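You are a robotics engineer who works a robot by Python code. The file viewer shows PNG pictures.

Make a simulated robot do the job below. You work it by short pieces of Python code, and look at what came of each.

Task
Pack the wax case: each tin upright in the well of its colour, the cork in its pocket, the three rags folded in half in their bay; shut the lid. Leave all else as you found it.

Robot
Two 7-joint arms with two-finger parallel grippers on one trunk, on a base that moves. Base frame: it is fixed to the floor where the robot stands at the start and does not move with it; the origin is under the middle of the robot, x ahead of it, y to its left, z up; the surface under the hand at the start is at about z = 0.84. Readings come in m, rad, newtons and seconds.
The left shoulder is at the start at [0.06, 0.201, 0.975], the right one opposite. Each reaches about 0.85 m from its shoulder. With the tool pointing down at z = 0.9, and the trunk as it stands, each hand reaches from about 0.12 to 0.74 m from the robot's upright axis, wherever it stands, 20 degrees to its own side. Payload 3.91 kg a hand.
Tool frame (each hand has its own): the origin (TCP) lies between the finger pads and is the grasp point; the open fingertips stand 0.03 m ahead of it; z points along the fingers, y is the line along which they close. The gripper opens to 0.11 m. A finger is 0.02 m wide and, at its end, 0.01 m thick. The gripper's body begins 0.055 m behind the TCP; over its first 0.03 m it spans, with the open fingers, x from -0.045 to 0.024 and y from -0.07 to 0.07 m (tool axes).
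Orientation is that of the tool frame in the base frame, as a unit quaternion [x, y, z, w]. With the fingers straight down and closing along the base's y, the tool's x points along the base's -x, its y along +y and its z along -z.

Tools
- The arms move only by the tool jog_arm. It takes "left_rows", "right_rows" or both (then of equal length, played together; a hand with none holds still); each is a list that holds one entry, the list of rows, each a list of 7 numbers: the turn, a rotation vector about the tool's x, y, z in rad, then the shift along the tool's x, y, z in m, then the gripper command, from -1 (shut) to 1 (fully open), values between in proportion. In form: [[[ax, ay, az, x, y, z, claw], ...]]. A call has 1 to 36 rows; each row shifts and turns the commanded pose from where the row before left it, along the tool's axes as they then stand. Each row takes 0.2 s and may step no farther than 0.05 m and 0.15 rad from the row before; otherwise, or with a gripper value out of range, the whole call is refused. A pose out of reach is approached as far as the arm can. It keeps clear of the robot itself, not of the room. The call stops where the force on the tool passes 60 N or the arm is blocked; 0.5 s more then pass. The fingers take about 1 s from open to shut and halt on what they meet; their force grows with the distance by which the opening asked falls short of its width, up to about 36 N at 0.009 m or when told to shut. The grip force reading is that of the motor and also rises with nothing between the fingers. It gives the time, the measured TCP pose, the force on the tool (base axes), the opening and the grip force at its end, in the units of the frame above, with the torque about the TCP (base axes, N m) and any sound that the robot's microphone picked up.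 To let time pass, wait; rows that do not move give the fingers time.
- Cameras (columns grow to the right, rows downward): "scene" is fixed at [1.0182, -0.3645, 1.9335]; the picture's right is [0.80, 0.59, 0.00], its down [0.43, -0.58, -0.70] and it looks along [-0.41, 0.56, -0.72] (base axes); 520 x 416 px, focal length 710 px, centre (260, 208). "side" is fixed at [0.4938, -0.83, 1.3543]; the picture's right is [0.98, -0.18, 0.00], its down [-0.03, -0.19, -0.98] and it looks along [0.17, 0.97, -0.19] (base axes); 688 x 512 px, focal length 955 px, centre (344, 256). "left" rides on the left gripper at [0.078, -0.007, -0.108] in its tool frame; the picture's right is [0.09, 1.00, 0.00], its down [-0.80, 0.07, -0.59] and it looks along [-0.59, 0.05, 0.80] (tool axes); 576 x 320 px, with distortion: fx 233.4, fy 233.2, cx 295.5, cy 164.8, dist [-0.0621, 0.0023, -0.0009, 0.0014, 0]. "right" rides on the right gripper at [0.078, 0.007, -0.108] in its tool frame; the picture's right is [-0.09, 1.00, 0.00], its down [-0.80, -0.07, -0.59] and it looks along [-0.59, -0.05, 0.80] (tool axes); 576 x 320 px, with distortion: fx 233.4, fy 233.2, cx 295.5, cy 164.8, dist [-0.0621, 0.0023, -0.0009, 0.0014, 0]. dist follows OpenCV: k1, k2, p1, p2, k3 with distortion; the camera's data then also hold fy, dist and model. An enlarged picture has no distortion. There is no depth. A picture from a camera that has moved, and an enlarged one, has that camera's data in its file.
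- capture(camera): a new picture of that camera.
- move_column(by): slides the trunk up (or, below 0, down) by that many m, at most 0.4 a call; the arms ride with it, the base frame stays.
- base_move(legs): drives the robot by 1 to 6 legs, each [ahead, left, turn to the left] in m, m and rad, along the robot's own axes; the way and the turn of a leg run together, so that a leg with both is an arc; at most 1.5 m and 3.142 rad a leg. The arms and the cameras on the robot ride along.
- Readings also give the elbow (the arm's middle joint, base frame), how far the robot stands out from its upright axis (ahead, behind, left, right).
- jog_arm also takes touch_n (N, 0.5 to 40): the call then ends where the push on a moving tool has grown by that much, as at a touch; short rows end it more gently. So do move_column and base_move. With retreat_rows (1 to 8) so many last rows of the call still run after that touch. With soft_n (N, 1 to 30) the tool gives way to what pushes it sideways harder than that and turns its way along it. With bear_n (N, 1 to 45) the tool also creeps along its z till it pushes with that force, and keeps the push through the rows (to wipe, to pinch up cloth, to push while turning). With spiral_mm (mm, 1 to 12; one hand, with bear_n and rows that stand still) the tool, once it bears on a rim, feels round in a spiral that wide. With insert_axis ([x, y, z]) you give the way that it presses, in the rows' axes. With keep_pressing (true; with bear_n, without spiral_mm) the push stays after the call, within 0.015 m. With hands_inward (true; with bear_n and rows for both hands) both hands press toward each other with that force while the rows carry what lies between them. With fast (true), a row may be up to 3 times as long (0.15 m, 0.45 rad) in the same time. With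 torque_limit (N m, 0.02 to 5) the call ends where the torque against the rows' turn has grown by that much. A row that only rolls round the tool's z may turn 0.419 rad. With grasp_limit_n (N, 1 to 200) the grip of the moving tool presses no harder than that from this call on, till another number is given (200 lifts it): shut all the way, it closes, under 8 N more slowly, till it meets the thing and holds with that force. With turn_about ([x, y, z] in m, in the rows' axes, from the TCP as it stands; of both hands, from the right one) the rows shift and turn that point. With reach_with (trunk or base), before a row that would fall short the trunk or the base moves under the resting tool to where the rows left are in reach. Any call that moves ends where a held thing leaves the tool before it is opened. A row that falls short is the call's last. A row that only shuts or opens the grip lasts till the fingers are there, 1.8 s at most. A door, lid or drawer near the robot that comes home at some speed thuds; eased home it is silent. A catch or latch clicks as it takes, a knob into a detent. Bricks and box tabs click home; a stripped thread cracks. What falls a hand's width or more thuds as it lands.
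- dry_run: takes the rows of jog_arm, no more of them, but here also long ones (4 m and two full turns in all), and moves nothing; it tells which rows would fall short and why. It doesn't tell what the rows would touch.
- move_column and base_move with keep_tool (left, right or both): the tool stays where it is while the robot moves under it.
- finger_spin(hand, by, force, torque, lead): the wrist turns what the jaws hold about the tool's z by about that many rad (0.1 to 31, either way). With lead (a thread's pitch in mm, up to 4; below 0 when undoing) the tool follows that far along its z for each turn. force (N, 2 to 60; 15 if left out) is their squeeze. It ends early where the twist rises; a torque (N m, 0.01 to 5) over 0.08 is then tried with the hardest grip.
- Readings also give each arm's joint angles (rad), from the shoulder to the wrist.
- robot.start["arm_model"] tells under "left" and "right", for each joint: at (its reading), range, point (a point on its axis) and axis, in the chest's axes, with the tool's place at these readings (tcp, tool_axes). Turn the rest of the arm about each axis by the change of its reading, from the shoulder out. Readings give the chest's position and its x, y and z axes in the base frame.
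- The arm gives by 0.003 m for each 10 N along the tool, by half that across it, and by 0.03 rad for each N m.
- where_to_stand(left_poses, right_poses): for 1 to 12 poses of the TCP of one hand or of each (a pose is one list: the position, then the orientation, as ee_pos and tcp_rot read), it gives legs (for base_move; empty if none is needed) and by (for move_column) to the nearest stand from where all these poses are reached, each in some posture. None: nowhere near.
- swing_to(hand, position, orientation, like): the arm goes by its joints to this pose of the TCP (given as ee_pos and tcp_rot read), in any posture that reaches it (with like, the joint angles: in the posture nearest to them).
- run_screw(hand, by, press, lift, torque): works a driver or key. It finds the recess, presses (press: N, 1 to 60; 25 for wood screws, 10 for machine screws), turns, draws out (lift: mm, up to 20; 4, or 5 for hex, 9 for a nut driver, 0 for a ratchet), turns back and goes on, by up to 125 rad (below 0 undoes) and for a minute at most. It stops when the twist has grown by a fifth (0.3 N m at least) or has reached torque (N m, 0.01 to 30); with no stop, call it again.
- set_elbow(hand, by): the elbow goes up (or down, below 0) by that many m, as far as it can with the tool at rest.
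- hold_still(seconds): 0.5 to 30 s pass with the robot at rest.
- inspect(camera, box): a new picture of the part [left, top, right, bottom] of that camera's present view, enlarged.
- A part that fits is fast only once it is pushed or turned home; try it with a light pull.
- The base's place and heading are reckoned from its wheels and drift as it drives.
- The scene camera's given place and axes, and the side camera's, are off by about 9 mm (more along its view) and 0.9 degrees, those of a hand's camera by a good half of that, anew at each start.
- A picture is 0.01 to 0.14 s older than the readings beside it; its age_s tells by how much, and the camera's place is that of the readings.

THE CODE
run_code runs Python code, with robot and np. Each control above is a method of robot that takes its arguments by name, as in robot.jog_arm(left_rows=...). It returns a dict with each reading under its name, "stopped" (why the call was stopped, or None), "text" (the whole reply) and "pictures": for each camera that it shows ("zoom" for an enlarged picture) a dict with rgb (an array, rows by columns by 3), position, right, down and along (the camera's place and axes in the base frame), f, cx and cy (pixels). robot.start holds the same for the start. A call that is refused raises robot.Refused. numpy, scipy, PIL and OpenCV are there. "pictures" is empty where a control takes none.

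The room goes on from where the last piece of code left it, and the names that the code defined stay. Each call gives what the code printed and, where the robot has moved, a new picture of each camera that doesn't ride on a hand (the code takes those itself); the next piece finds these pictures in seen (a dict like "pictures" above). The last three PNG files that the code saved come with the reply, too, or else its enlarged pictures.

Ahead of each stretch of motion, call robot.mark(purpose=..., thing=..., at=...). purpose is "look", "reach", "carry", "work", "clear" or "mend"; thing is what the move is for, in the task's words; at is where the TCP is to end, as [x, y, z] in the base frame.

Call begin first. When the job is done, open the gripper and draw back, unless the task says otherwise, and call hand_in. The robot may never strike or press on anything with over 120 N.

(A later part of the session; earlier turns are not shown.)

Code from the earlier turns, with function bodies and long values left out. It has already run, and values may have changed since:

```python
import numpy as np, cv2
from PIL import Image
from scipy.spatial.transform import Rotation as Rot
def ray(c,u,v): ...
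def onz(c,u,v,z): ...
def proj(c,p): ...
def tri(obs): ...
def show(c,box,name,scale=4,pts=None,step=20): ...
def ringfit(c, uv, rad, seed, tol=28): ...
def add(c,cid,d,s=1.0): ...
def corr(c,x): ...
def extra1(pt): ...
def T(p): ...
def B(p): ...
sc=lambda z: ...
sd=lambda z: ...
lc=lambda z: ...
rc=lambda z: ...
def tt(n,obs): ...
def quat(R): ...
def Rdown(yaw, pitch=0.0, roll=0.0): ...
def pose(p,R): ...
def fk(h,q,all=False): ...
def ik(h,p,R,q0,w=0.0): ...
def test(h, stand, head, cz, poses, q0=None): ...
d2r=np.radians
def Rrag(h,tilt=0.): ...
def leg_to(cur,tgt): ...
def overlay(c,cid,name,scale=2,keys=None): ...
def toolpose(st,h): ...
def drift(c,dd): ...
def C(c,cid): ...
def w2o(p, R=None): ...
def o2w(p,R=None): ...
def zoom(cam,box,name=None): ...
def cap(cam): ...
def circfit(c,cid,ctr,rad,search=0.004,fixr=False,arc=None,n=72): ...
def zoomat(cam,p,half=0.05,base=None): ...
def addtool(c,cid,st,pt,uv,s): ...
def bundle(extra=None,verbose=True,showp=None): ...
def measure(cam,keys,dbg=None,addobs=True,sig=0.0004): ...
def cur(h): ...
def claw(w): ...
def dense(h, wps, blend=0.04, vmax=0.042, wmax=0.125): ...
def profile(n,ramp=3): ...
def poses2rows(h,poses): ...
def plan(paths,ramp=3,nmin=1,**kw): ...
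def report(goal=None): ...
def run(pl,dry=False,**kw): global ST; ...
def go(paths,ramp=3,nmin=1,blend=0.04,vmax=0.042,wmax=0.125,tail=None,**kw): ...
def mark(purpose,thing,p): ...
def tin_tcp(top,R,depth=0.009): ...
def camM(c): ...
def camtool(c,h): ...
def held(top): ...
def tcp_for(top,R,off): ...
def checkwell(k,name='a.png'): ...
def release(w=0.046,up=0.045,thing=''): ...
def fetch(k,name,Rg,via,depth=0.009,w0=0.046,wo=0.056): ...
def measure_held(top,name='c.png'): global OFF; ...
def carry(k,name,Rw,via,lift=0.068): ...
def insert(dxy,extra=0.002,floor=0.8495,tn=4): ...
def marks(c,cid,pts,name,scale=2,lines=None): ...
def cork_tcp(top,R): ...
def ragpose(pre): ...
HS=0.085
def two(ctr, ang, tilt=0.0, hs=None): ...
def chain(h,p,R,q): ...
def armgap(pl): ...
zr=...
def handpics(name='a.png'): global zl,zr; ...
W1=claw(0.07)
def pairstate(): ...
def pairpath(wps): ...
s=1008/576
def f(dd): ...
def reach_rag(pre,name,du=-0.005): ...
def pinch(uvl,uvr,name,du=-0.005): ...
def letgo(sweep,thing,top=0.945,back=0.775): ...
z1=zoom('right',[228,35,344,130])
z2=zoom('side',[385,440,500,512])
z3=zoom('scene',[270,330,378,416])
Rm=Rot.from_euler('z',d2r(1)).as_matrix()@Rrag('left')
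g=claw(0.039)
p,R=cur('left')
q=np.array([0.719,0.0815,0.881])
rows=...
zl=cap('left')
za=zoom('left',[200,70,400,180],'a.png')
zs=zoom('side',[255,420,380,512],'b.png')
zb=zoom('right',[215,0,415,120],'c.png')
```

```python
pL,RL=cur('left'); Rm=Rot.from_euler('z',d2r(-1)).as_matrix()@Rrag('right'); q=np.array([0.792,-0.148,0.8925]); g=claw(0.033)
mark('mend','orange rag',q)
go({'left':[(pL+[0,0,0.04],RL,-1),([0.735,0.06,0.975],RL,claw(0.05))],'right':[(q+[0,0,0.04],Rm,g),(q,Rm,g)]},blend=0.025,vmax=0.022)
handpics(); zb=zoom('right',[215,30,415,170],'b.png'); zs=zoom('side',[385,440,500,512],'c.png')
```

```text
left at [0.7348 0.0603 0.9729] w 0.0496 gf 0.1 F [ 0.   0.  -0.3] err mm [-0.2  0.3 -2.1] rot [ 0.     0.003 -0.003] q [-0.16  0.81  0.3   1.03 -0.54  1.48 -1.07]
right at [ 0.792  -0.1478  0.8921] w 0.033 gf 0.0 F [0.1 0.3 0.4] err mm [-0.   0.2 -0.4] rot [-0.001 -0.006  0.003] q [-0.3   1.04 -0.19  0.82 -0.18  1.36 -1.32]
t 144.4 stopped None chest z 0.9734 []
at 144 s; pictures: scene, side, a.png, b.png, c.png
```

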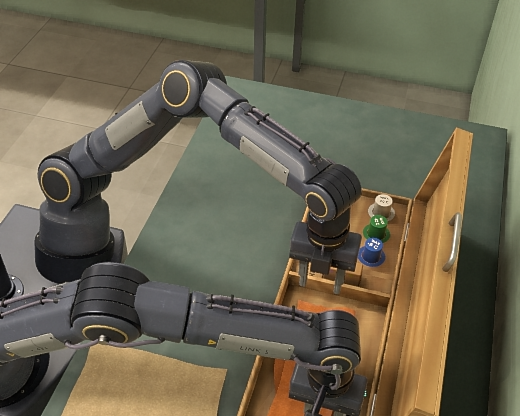

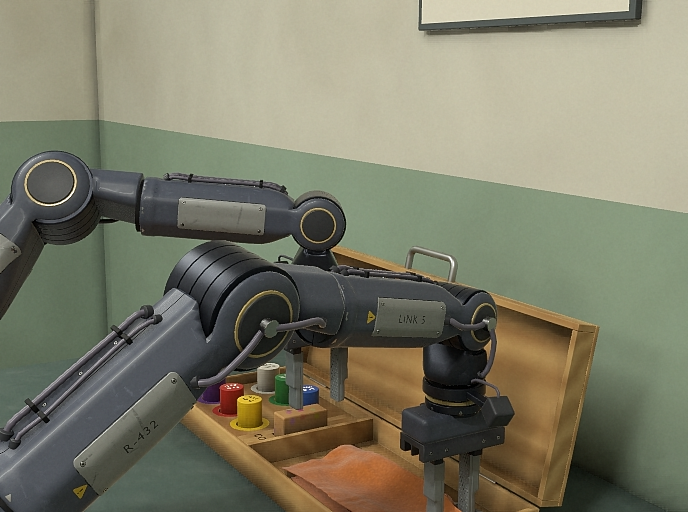

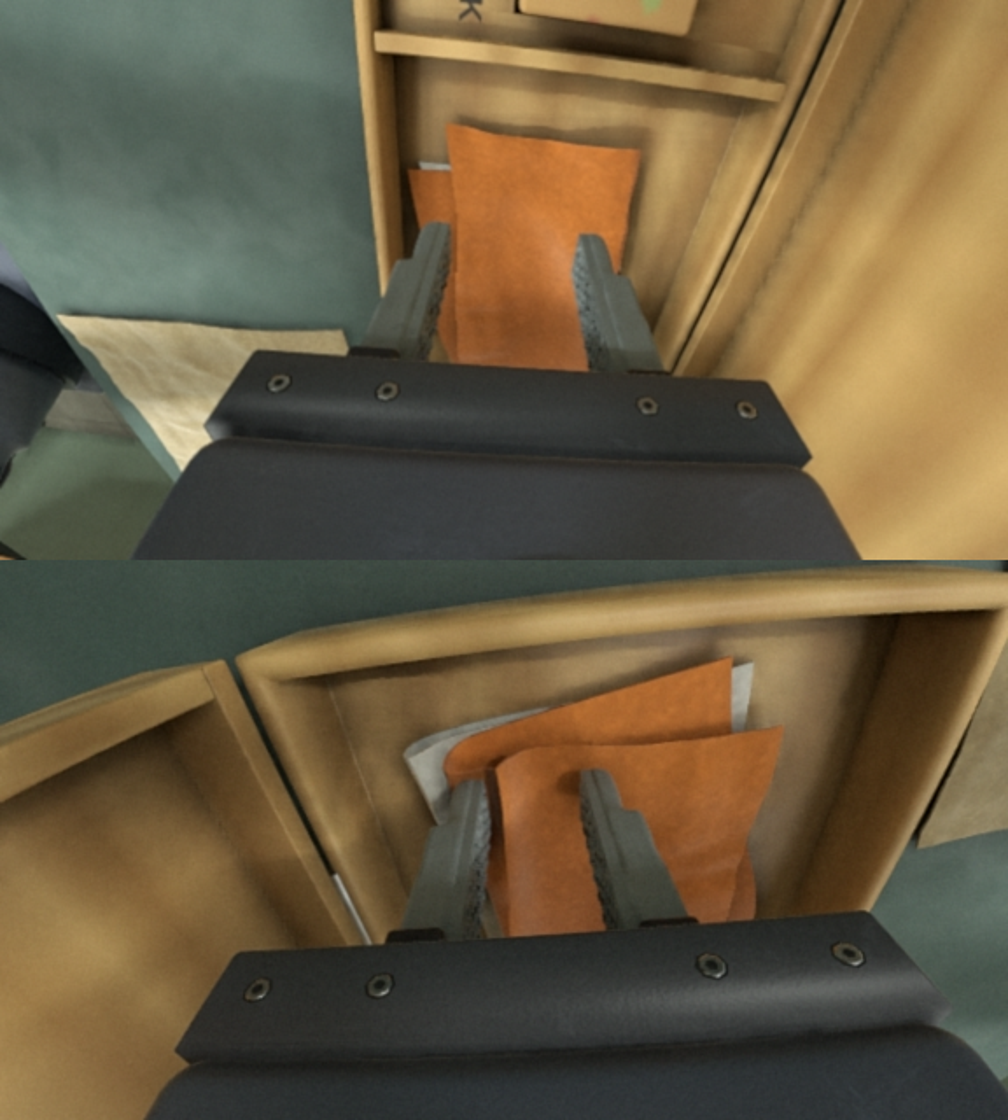

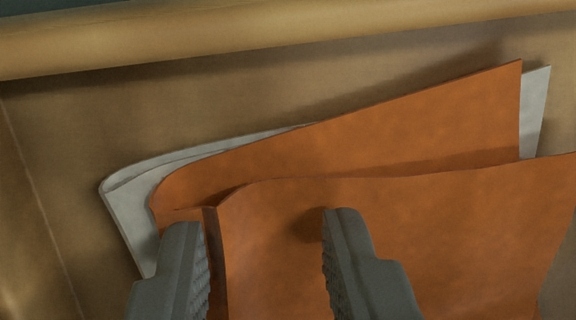

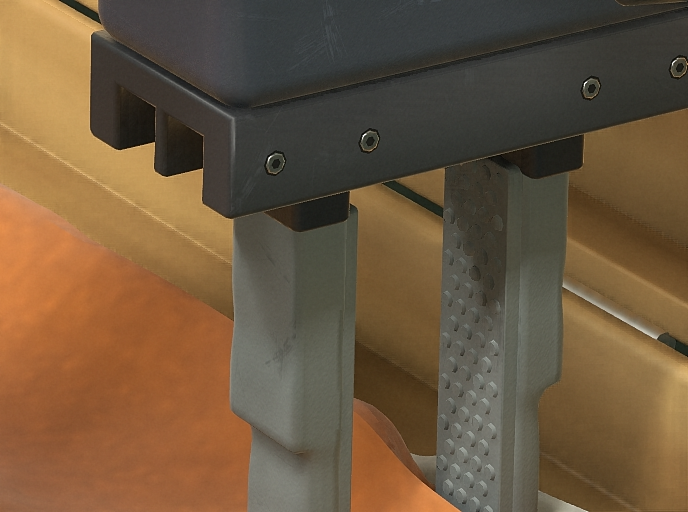

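```python
p,R=cur('right'); q=np.array([0.792,-0.148,0.889])
rows=[(q,R,g)]+[(q+[(0.033-w)/2*0.85,0,0],R,claw(w)) for w in (0.026,0.019,0.013)]+[(q+[0.013,0,0],R,-1),(q+[0.013,0,0],R,-1)]
run({'right':rows},grasp_limit_n=20)
handpics(); zb=zoom('right',[215,30,465,170],'b.png'); zs=zoom('side',[385,440,500,512],'c.png')
```

```text
right at [ 0.8051 -0.1484  0.8896] w 0.0024 gf 35.8 F [0.  0.3 0.8] err mm [ 0.1 -0.4  0.6] rot [ 0.002  0.008 -0.   ] q [-0.28  1.1  -0.19  0.7  -0.18  1.41 -1.34]
t 146.1 stopped None chest z 0.9734 []
at 146 s; pictures: scene, side, a.png, b.png, c.png
```

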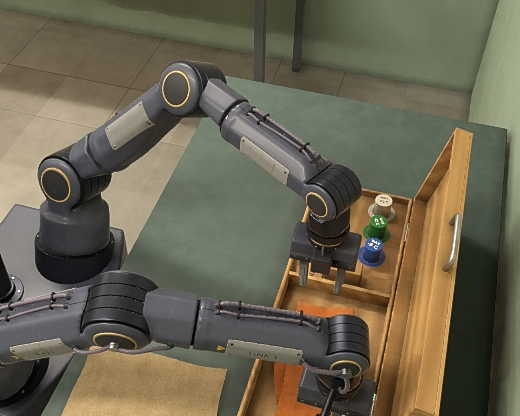

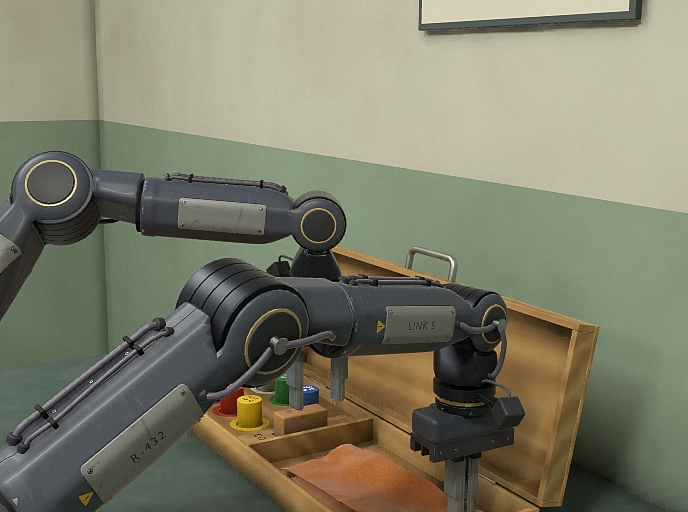

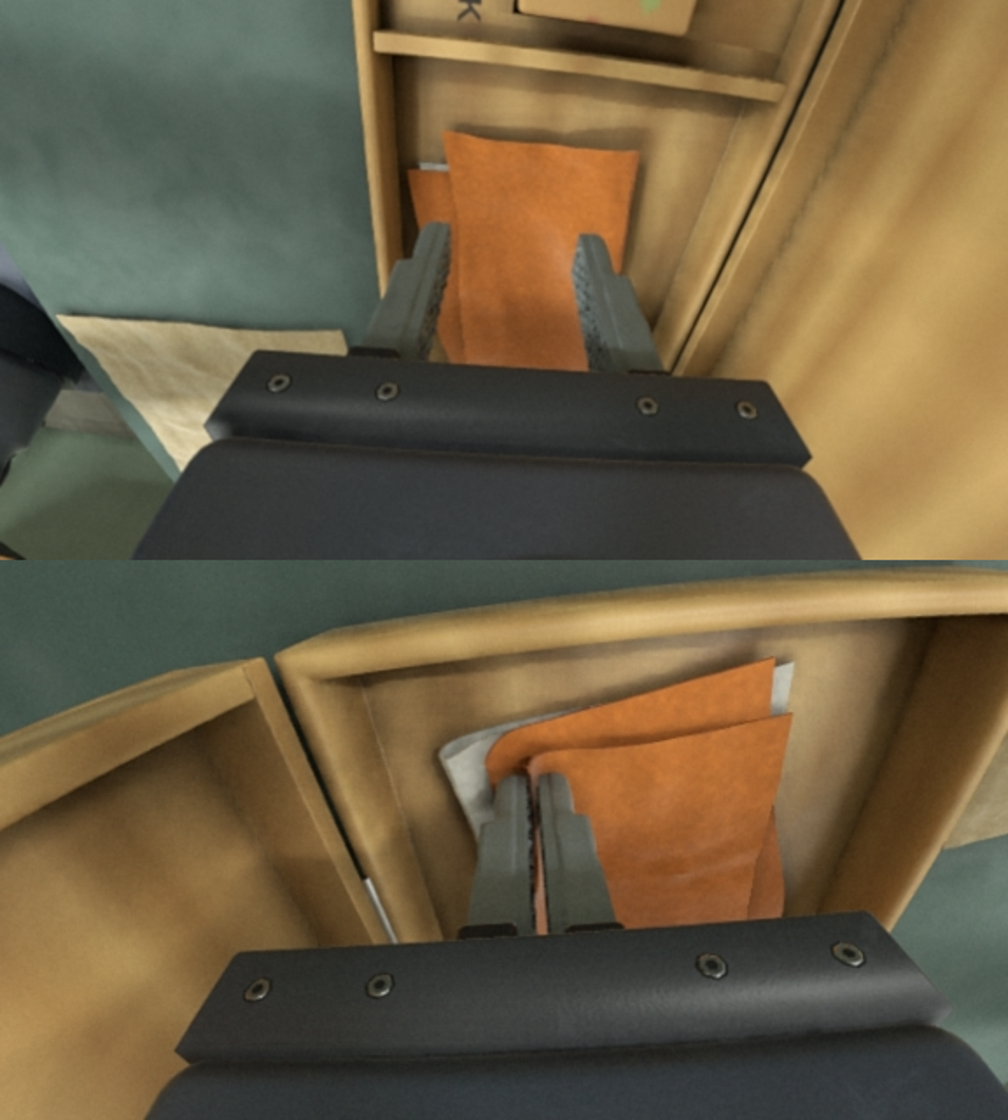

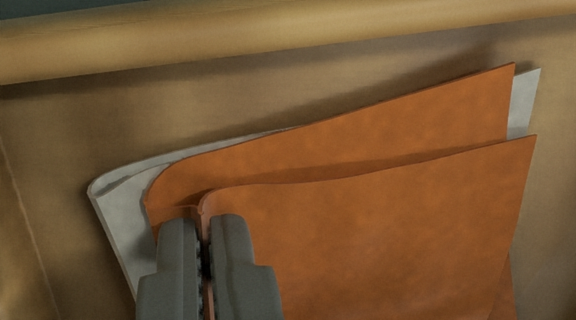

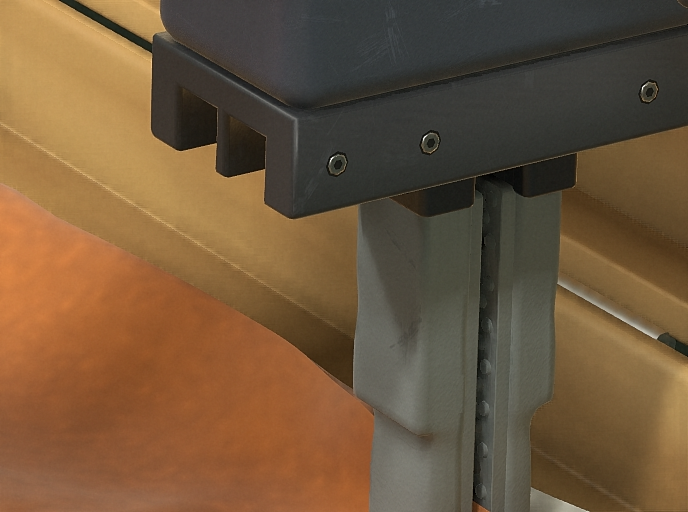

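```python
p,R=cur('right'); R2=Rot.from_euler('z',d2r(5)).as_matrix()@R
go({'right':[(p+[0.003,0,0.012],R,-1),(p+[0.019,-0.004,0.010],R2,-1)]},blend=0.008,vmax=0.008,ramp=2)
handpics(); zb=zoom('right',[215,20,465,160],'b.png'); za=zoom('left',[200,40,400,150],'c.png')
```

```text
right at [ 0.824  -0.1524  0.8994] w 0.0025 gf 22.4 F [0.  0.6 0.6] err mm [-0.  -0.1 -0.2] rot [ 0.001 -0.004 -0.002] q [-0.25  1.18 -0.17  0.51 -0.19  1.52 -1.45]
t 147.6 stopped None chest z 0.9734 []
at 148 s; pictures: scene, side, a.png, b.png, c.png
```

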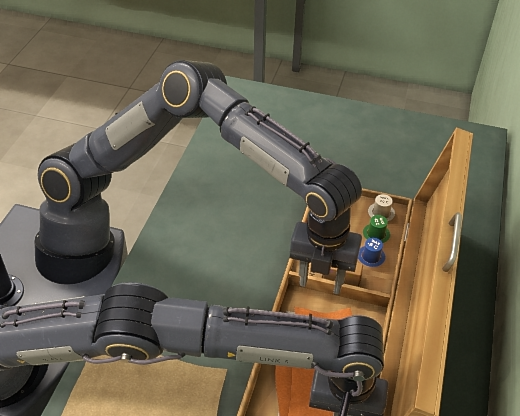

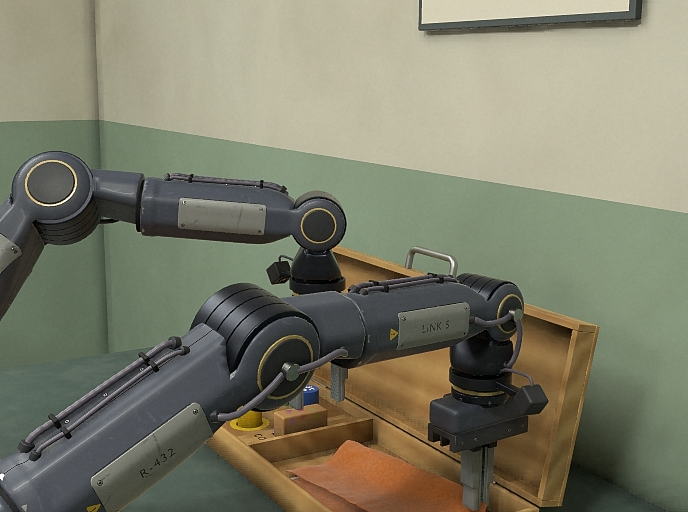

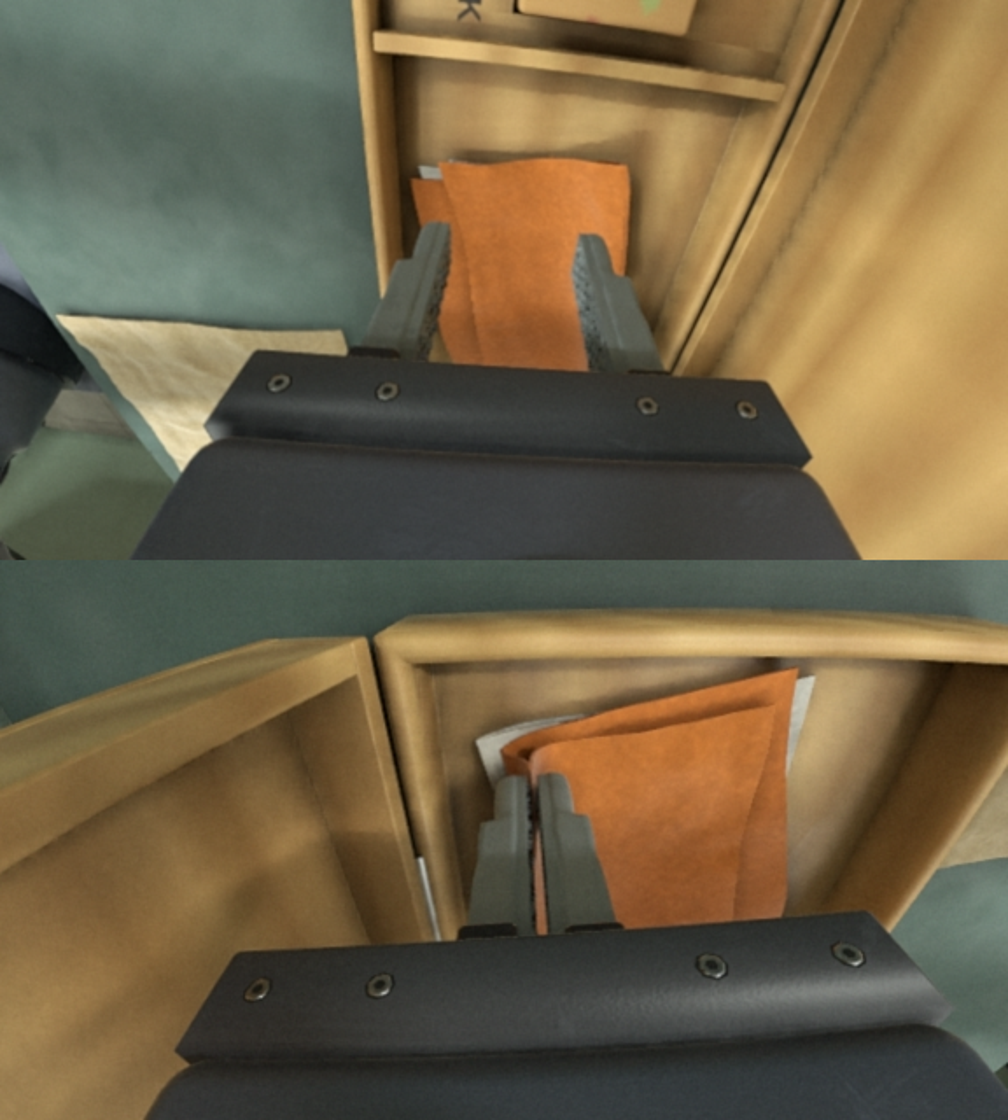

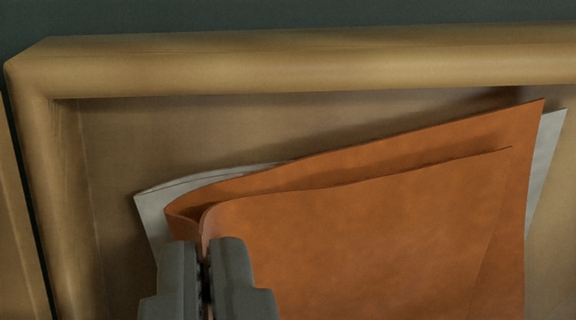

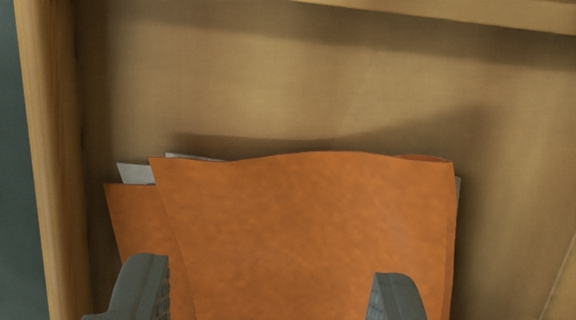

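```python
for n,c,uv,z in [('top L',lc(za),(148,157),0.857),('bot L',lc(za),(104,183),0.854),('fold L',lc(za),(452,160),0.875),('white top L',lc(za),(116,163),0.852),('white bot L',lc(za),(165,152),0.851),('top R',rc(zb),(512,146),0.858),('bot R',rc(zb),(544,98),0.855),('white R',rc(zb),(567,108),0.853),('fold R',rc(zb),(165,210),0.865),('white fold R',rc(zb),(134,196),0.86)]:
    print(n,T(onz(c,*uv,z)))
```

```text
top L [0.6917 0.0617 0.857 ]
bot L [0.6751 0.0491 0.854 ]
fold L [0.7935 0.0783 0.875 ]
white top L [0.6793 0.0564 0.852 ]
white bot L [0.6969 0.062  0.851 ]
top R [ 0.7367 -0.1825  0.858 ]
bot R [ 0.7308 -0.1941  0.855 ]
white R [ 0.7221 -0.1909  0.853 ]
fold R [ 0.8336 -0.169   0.865 ]
white fold R [ 0.8427 -0.1714  0.86  ]
at 148 s; pictures: none, as the robot has not moved
```

```python
p,R=cur('right'); g=claw(0.018); q=p+[-0.001,-0.001,-0.004]; e=np.array([0.775,-0.135,0.975])
mark('clear','orange rag',e)
run({'right':[(q,R,-1),(q,R,g),(q+[0,0,0.005],R,g),(q+[0,0,0.016],R,g),(q+[-0.004,0,0.034],R,g)]+[(q+[-0.004,0,0.034]+(e-q-[-0.004,0,0.034])*t,R,g) for t in (0.35,0.7,0.92,1)]})
handpics(); zb=zoom('right',[205,0,425,125],'b.png'); za=zoom('left',[200,40,400,150],'c.png')
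```

```text
right at [ 0.7745 -0.1346  0.9757] w 0.0184 gf 0.1 F [-0.3  1.   0.6] err mm [-0.5  0.4  0.7] rot [0. 0. 0.] q [-0.36  0.96 -0.17  0.74 -0.2   1.54 -1.37]
t 150.0 stopped None chest z 0.9734 []
at 150 s; pictures: scene, side, a.png, b.png, c.png
```

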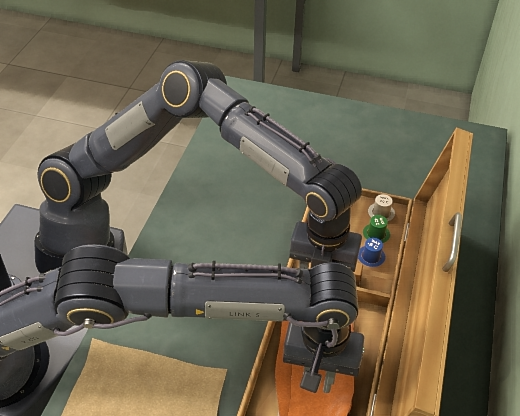

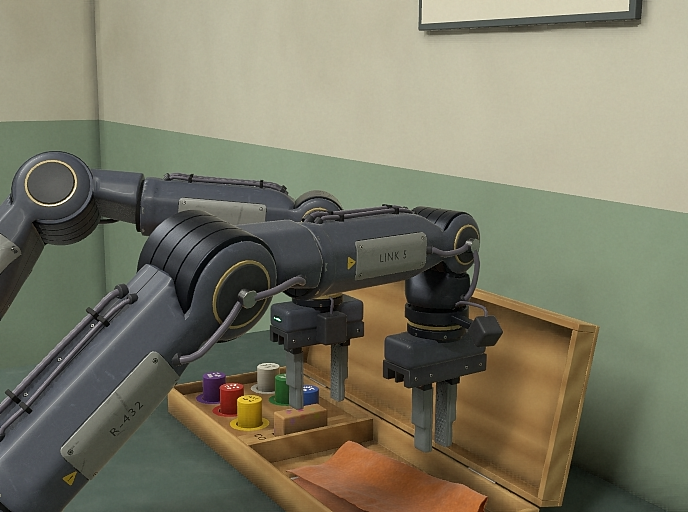

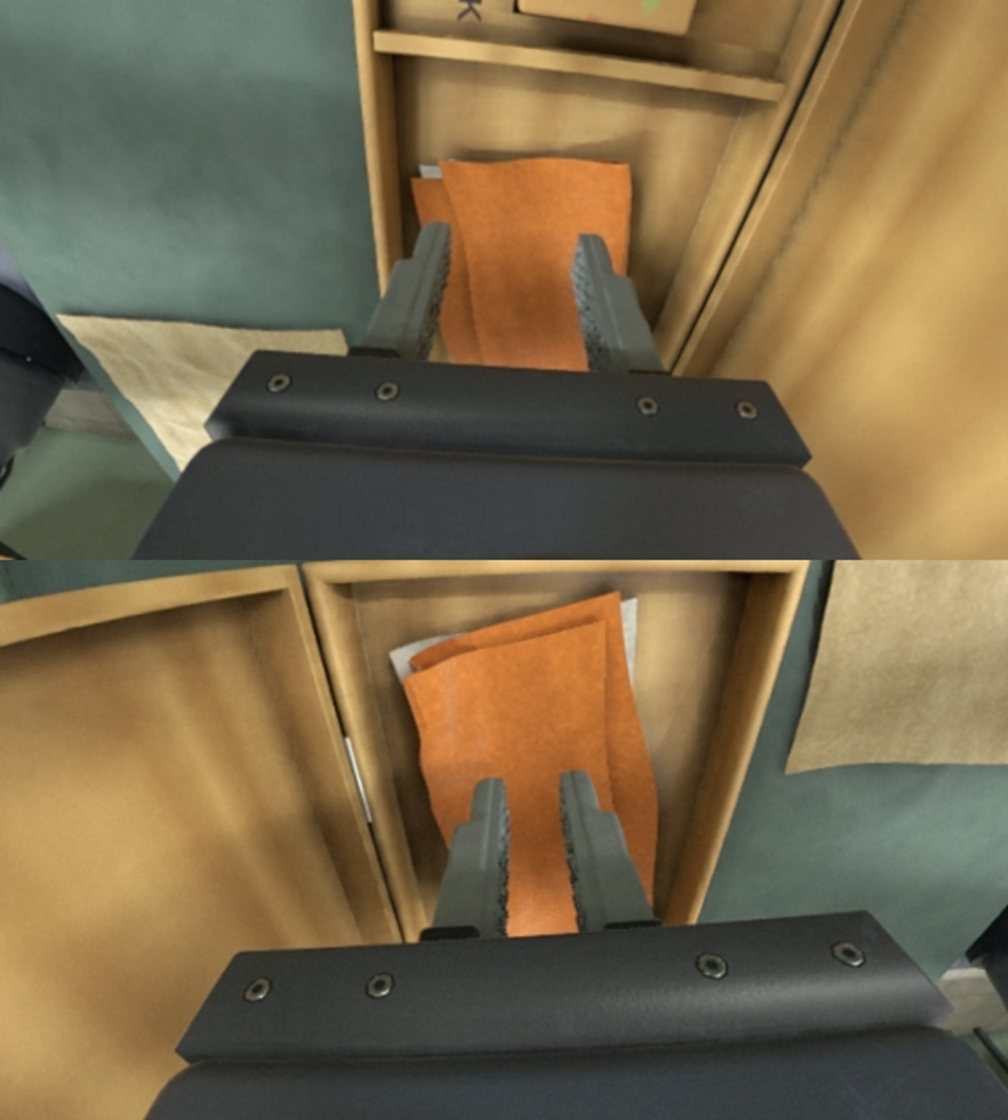

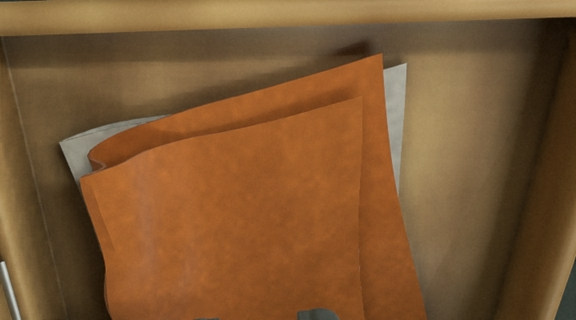

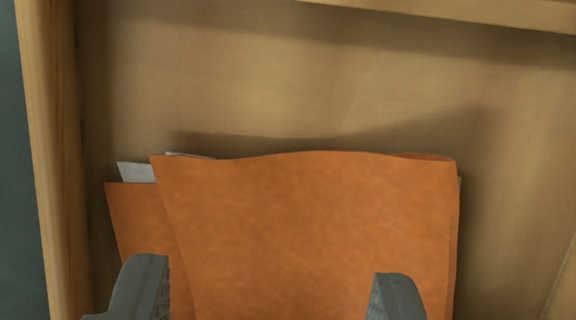

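```python
ctr,ang=ragpose('T'); tgt=np.array([ctr[0]-0.003,ctr[1],0.849])
paths=pairpath([(tgt+[0.03,0.02,0.085],ang,0,HS,W1),(tgt,ang,0,HS,W1)])
pl=plan(paths,blend=0.06); gap=armgap(pl); print(gap); run(pl,dry=True)
if gap.min()>0.15:
    mark('reach','tan rag',paths['left'][-1][0]); run(pl)
    handpics(); zoom('side',[255,400,520,512],'b.png'); zoom('scene',[230,250,430,416],'c.png')
```

```text
[0.197 0.195 0.191 0.187 0.183 0.179 0.175 0.172 0.17  0.17  0.17  0.17 ]
12 rows every row is in reach
left at [ 0.482  -0.1367  0.88  ] w 0.0694 gf 0.0 F [-0.2  0.1 -0.1] err mm [-0.3  0.3  1. ] rot [-0.004  0.002 -0.003] q [-0.62  0.76  0.33  1.76 -0.52  1.01 -0.25]
right at [ 0.4931 -0.3078  0.8784] w 0.0685 gf 0.0 F [0.1 0.5 0.5] err mm [ 0.9 -1.  -0.6] rot [-0.001  0.002 -0.003] q [-0.21  0.15 -0.31  2.16 -0.41  0.85 -1.45]
t 153.4 stopped None chest z 0.9734 []
at 153 s; pictures: scene, side, a.png, b.png, c.png
```

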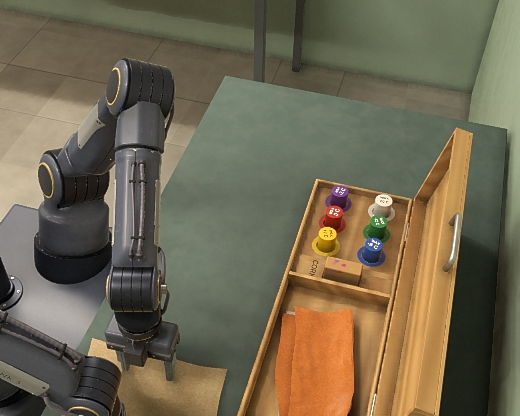

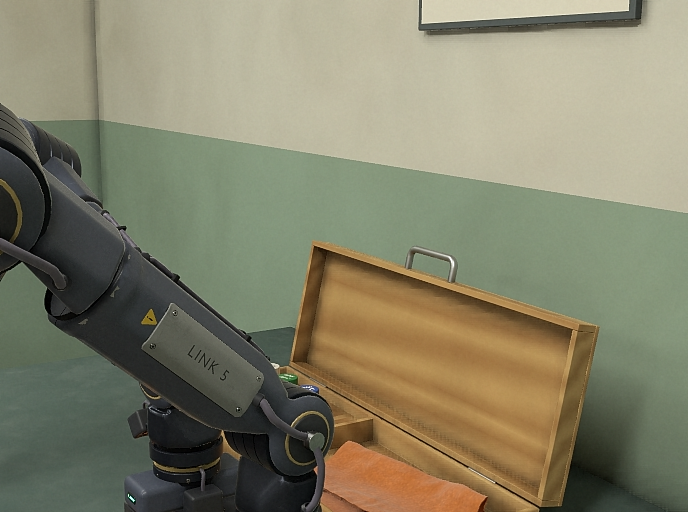

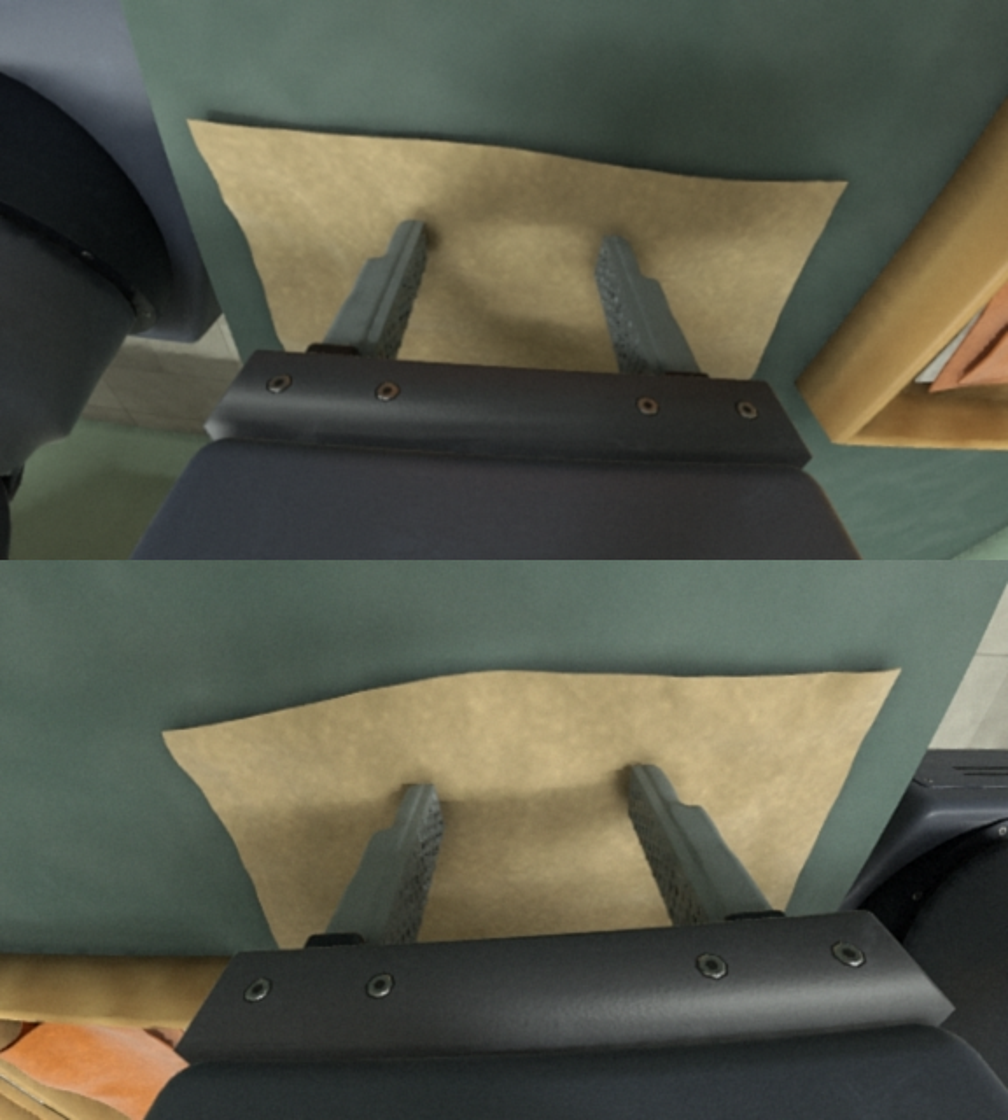

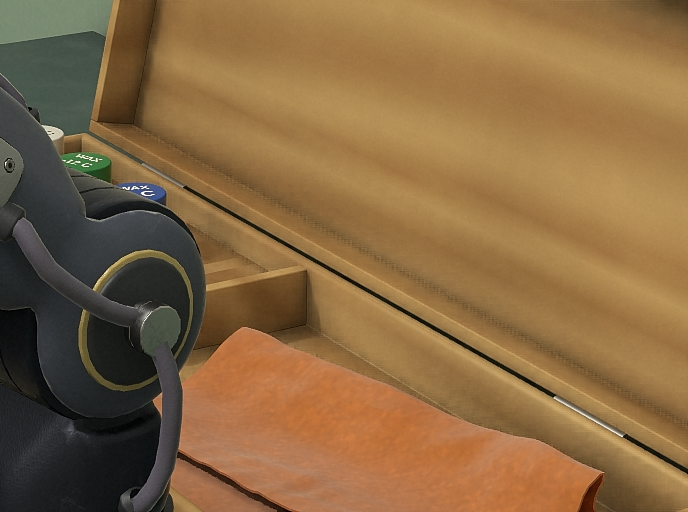

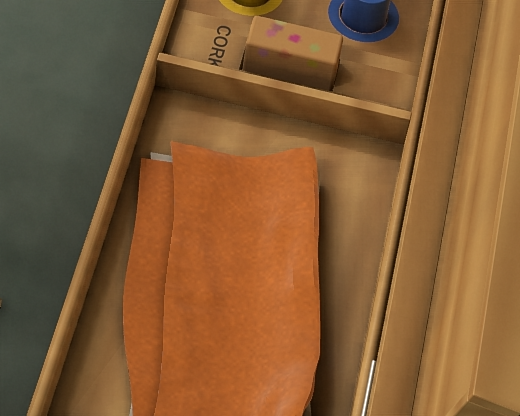

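```python
def pinch(uvl,uvr,name,du=-0.003,bn=12):
    cl=[T(onz(lc(zl),u/s,v/s,0.8455)) for u,v in uvl]; cr=[T(onz(rc(zr),u/s,(v-560)/s,0.8455)) for u,v in uvr]
    ml,mr=np.mean(cl,0),np.mean(cr,0); print(cl,cr); pl={}
    for h in ('left','right'):
        p,R=cur(h); t=(p[1]-mr[1])/(ml[1]-mr[1]); mu=mr[0]+t*(ml[0]-mr[0]); print(h,p,'midline u',mu)
        assert abs(mu+du-p[0])<0.008
        q=np.array([mu+du,p[1],0.875]); pl[h]=[(q,R,W1)]*5+[(q,R,-1)]
    mark('work',name,pl['left'][-1][0]-[0,0,0.0035])
    run(pl,bear_n=bn,grasp_limit_n=25)
pinch([(187,119),(848,183)],[(901,668),(162,732)],'tan rag')
handpics();
```

```text
[array([ 0.3586, -0.102 ,  0.8455]), array([ 0.6083, -0.0906,  0.8455])] [array([ 0.3704, -0.3507,  0.8455]), array([ 0.6223, -0.3392,  0.8455])]
left [ 0.482  -0.1367  0.88  ] midline u 0.4855154565218527
right [ 0.4931 -0.3078  0.8784] midline u 0.4944364051049879
left at [ 0.4797 -0.1377  0.8713] w 0.0024 gf 20.9 F [-8.7 -1.4 13.9] err mm [-2.9 -0.9 -3.7] rot [-0.002  0.006 -0.   ] q [-0.62  0.78  0.33  1.76 -0.53  0.99 -0.24]
right at [ 0.4911 -0.3066  0.8713] w 0.0025 gf 19.4 F [-0.7  2.2 12.4] err mm [-0.4  1.2 -3.7] rot [ 0.005 -0.006  0.007] q [-0.19  0.17 -0.31  2.17 -0.41  0.81 -1.46]
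t 158.3 stopped None chest z 0.9735 []
at 158 s; pictures: scene, side, a.png
```

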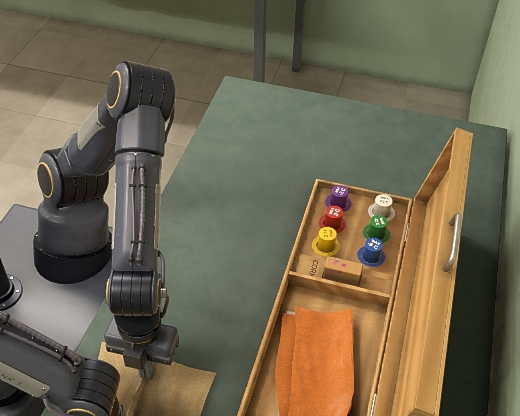

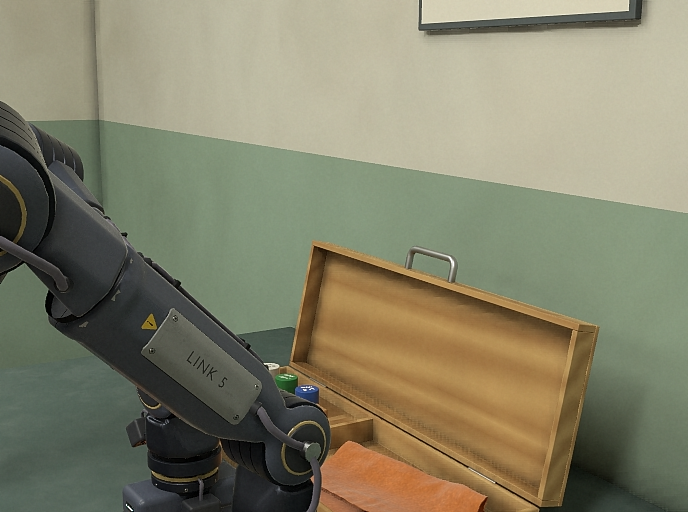

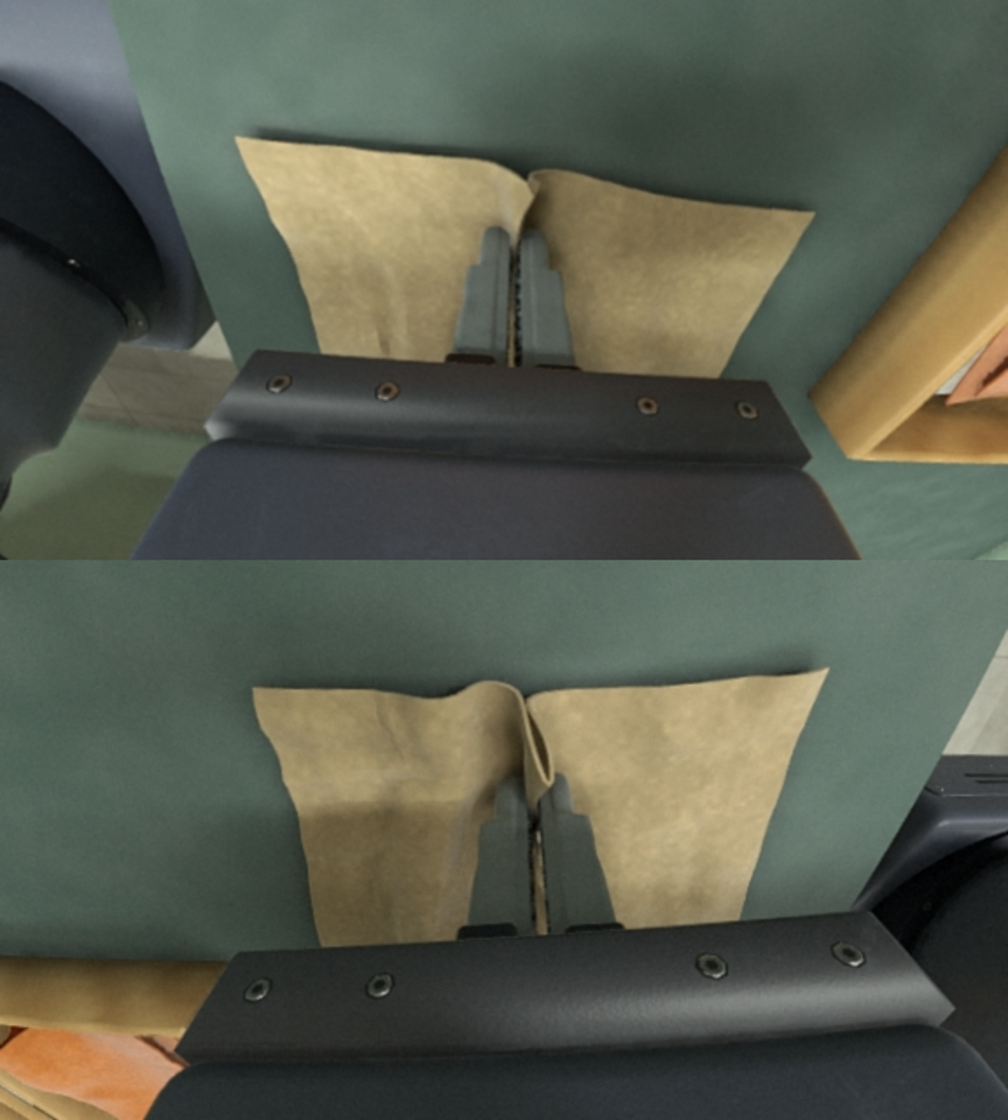

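```python
cl=[T(onz(lc(zl),u/s,v/s,0.8455)) for u,v in [(235,136),(816,212)]]; cr=[T(onz(rc(zr),u/s,(v-560)/s,0.8455)) for u,v in [(830,668),(252,687)]]
for h,cc in (('left',cl),('right',cr)):
    p,R=cur(h); n=Rot.from_euler('z',ang).apply([1,0,0]); print(h,cc,'near',(p-cc[0])@n,'far',(cc[1]-p)@n,'to pinch',np.linalg.norm((p-cc[0])[:2]),np.linalg.norm((p-cc[1])[:2]))
za=zoom('left',[235,70,365,160],'a.png'); zb=zoom('right',[235,50,365,160],'b.png'); zoom('scene',[85,330,225,416],'c.png');
```

```text
left [array([ 0.3781, -0.1044,  0.8455]), array([ 0.5911, -0.1018,  0.8455])] near 0.09945275535047539 far 0.11336462192666628 to pinch 0.10687517973123407 0.11709529964342397
right [array([ 0.3998, -0.3516,  0.8455]), array([ 0.5765, -0.3515,  0.8455])] near 0.0937798381132795 far 0.082670512356957 to pinch 0.1018193272378617 0.09649001561333406
at 158 s; pictures: a.png, b.png, c.png
```

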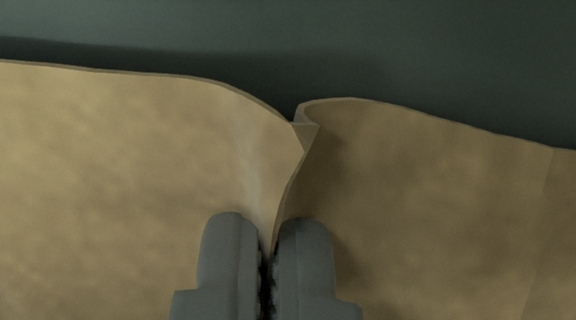

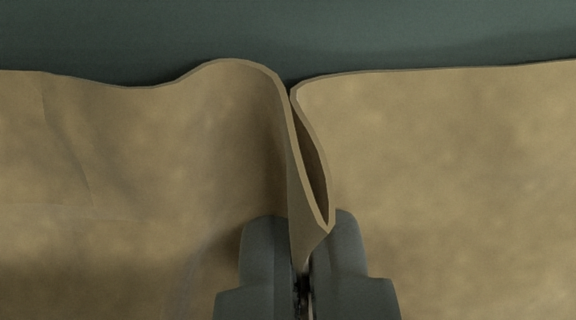

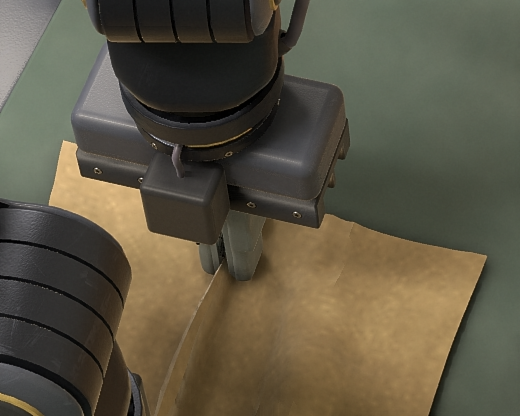

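```python
p,R=cur('left'); p[0]+=0.002; g=claw(0.022); q=p+[0.009,0,0]
mark('mend','tan rag',q)
p0,_=cur('left')
run({'left':[(p+[0,0,0.008],R,-1),(q+[-0.004,0,0.009],R,g),(q+[0,0,0.009],R,g),(q+[0,0,0.006],R,g),(q+[0,0,0.003],R,g)]})
zl=cap('left'); Image.fromarray(zl['rgb']).resize((1008,560),Image.BICUBIC).save('a.png'); za=zoom('left',[235,70,365,160],'b.png')
```

```text
left at [ 0.4935 -0.1366  0.8715] w 0.0223 gf 0.0 F [0.2 0.5 2.8] err mm [ 2.8  1.1 -2.8] rot [ 0.005 -0.006 -0.   ] q [-0.61  0.79  0.32  1.74 -0.54  1.   -0.27]
t 159.4 stopped None chest z 0.9735 []
at 160 s; pictures: scene, side, a.png, b.png
```

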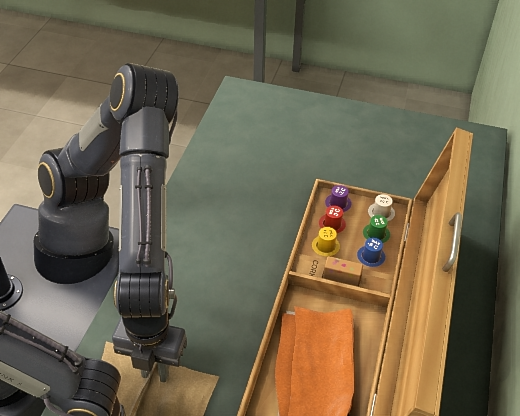

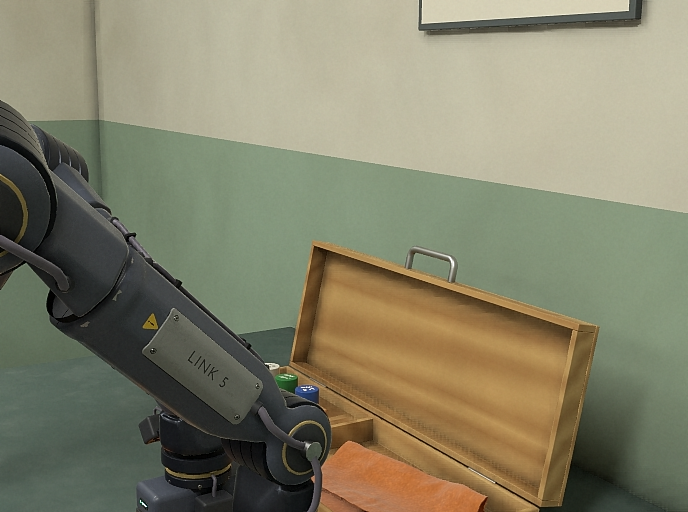

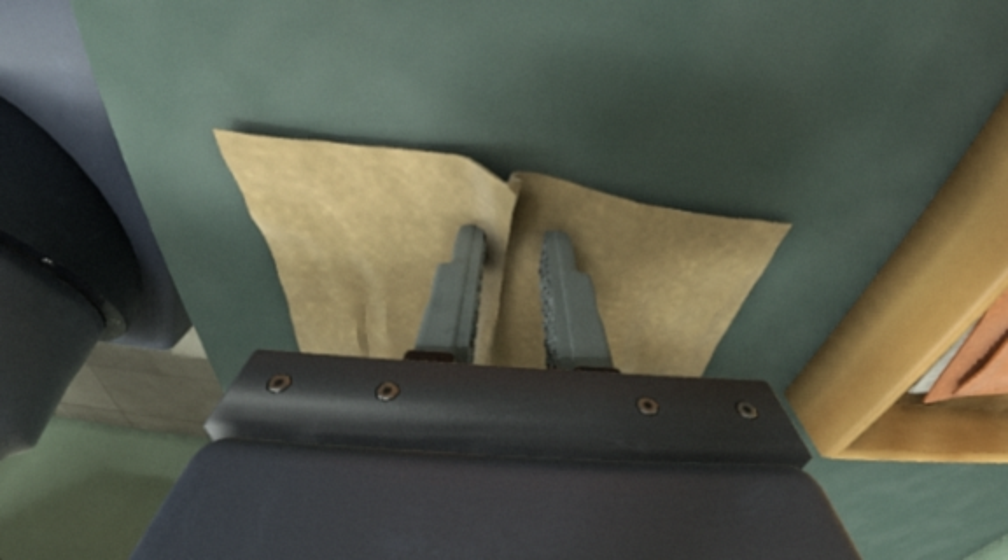

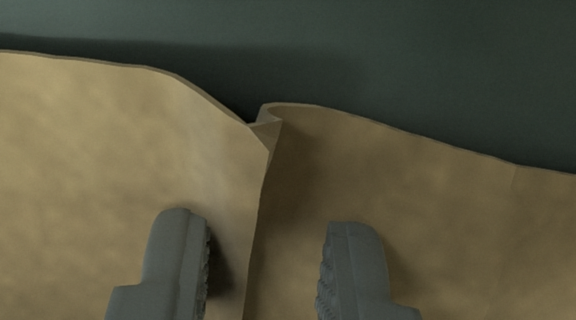

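```python
def halves(h,c,uvs):
    cc=[T(onz(C(c,h),u/s,v/s,0.8455)) for u,v in uvs]; p,R=cur(h); n=Rot.from_euler('z',ang).apply([1,0,0])
    print(h,cc,'near',(p-cc[0])@n,'far',(cc[1]-p)@n)
halves('left',zl,[(213,128),(792,225)])
p,R=cur('left')
run({'left':[(p,R,g)]*2+[(p,R,-1)]},bear_n=10,grasp_limit_n=25)
handpics(); za=zoom('left',[235,70,365,160],'b.png')
```

```text
left [array([ 0.3852, -0.1012,  0.8455]), array([ 0.5997, -0.1079,  0.8455])] near 0.10606452736912265 far 0.10770391855803974
left at [ 0.4915 -0.1371  0.8714] w 0.0022 gf 22.5 F [-5.7 -0.3 11.2] err mm [-2.  -0.4 -0.1] rot [-0.001  0.002 -0.002] q [-0.61  0.79  0.32  1.74 -0.54  1.   -0.27]
t 161.7 stopped None chest z 0.9735 []
at 162 s; pictures: scene, side, a.png, b.png
```

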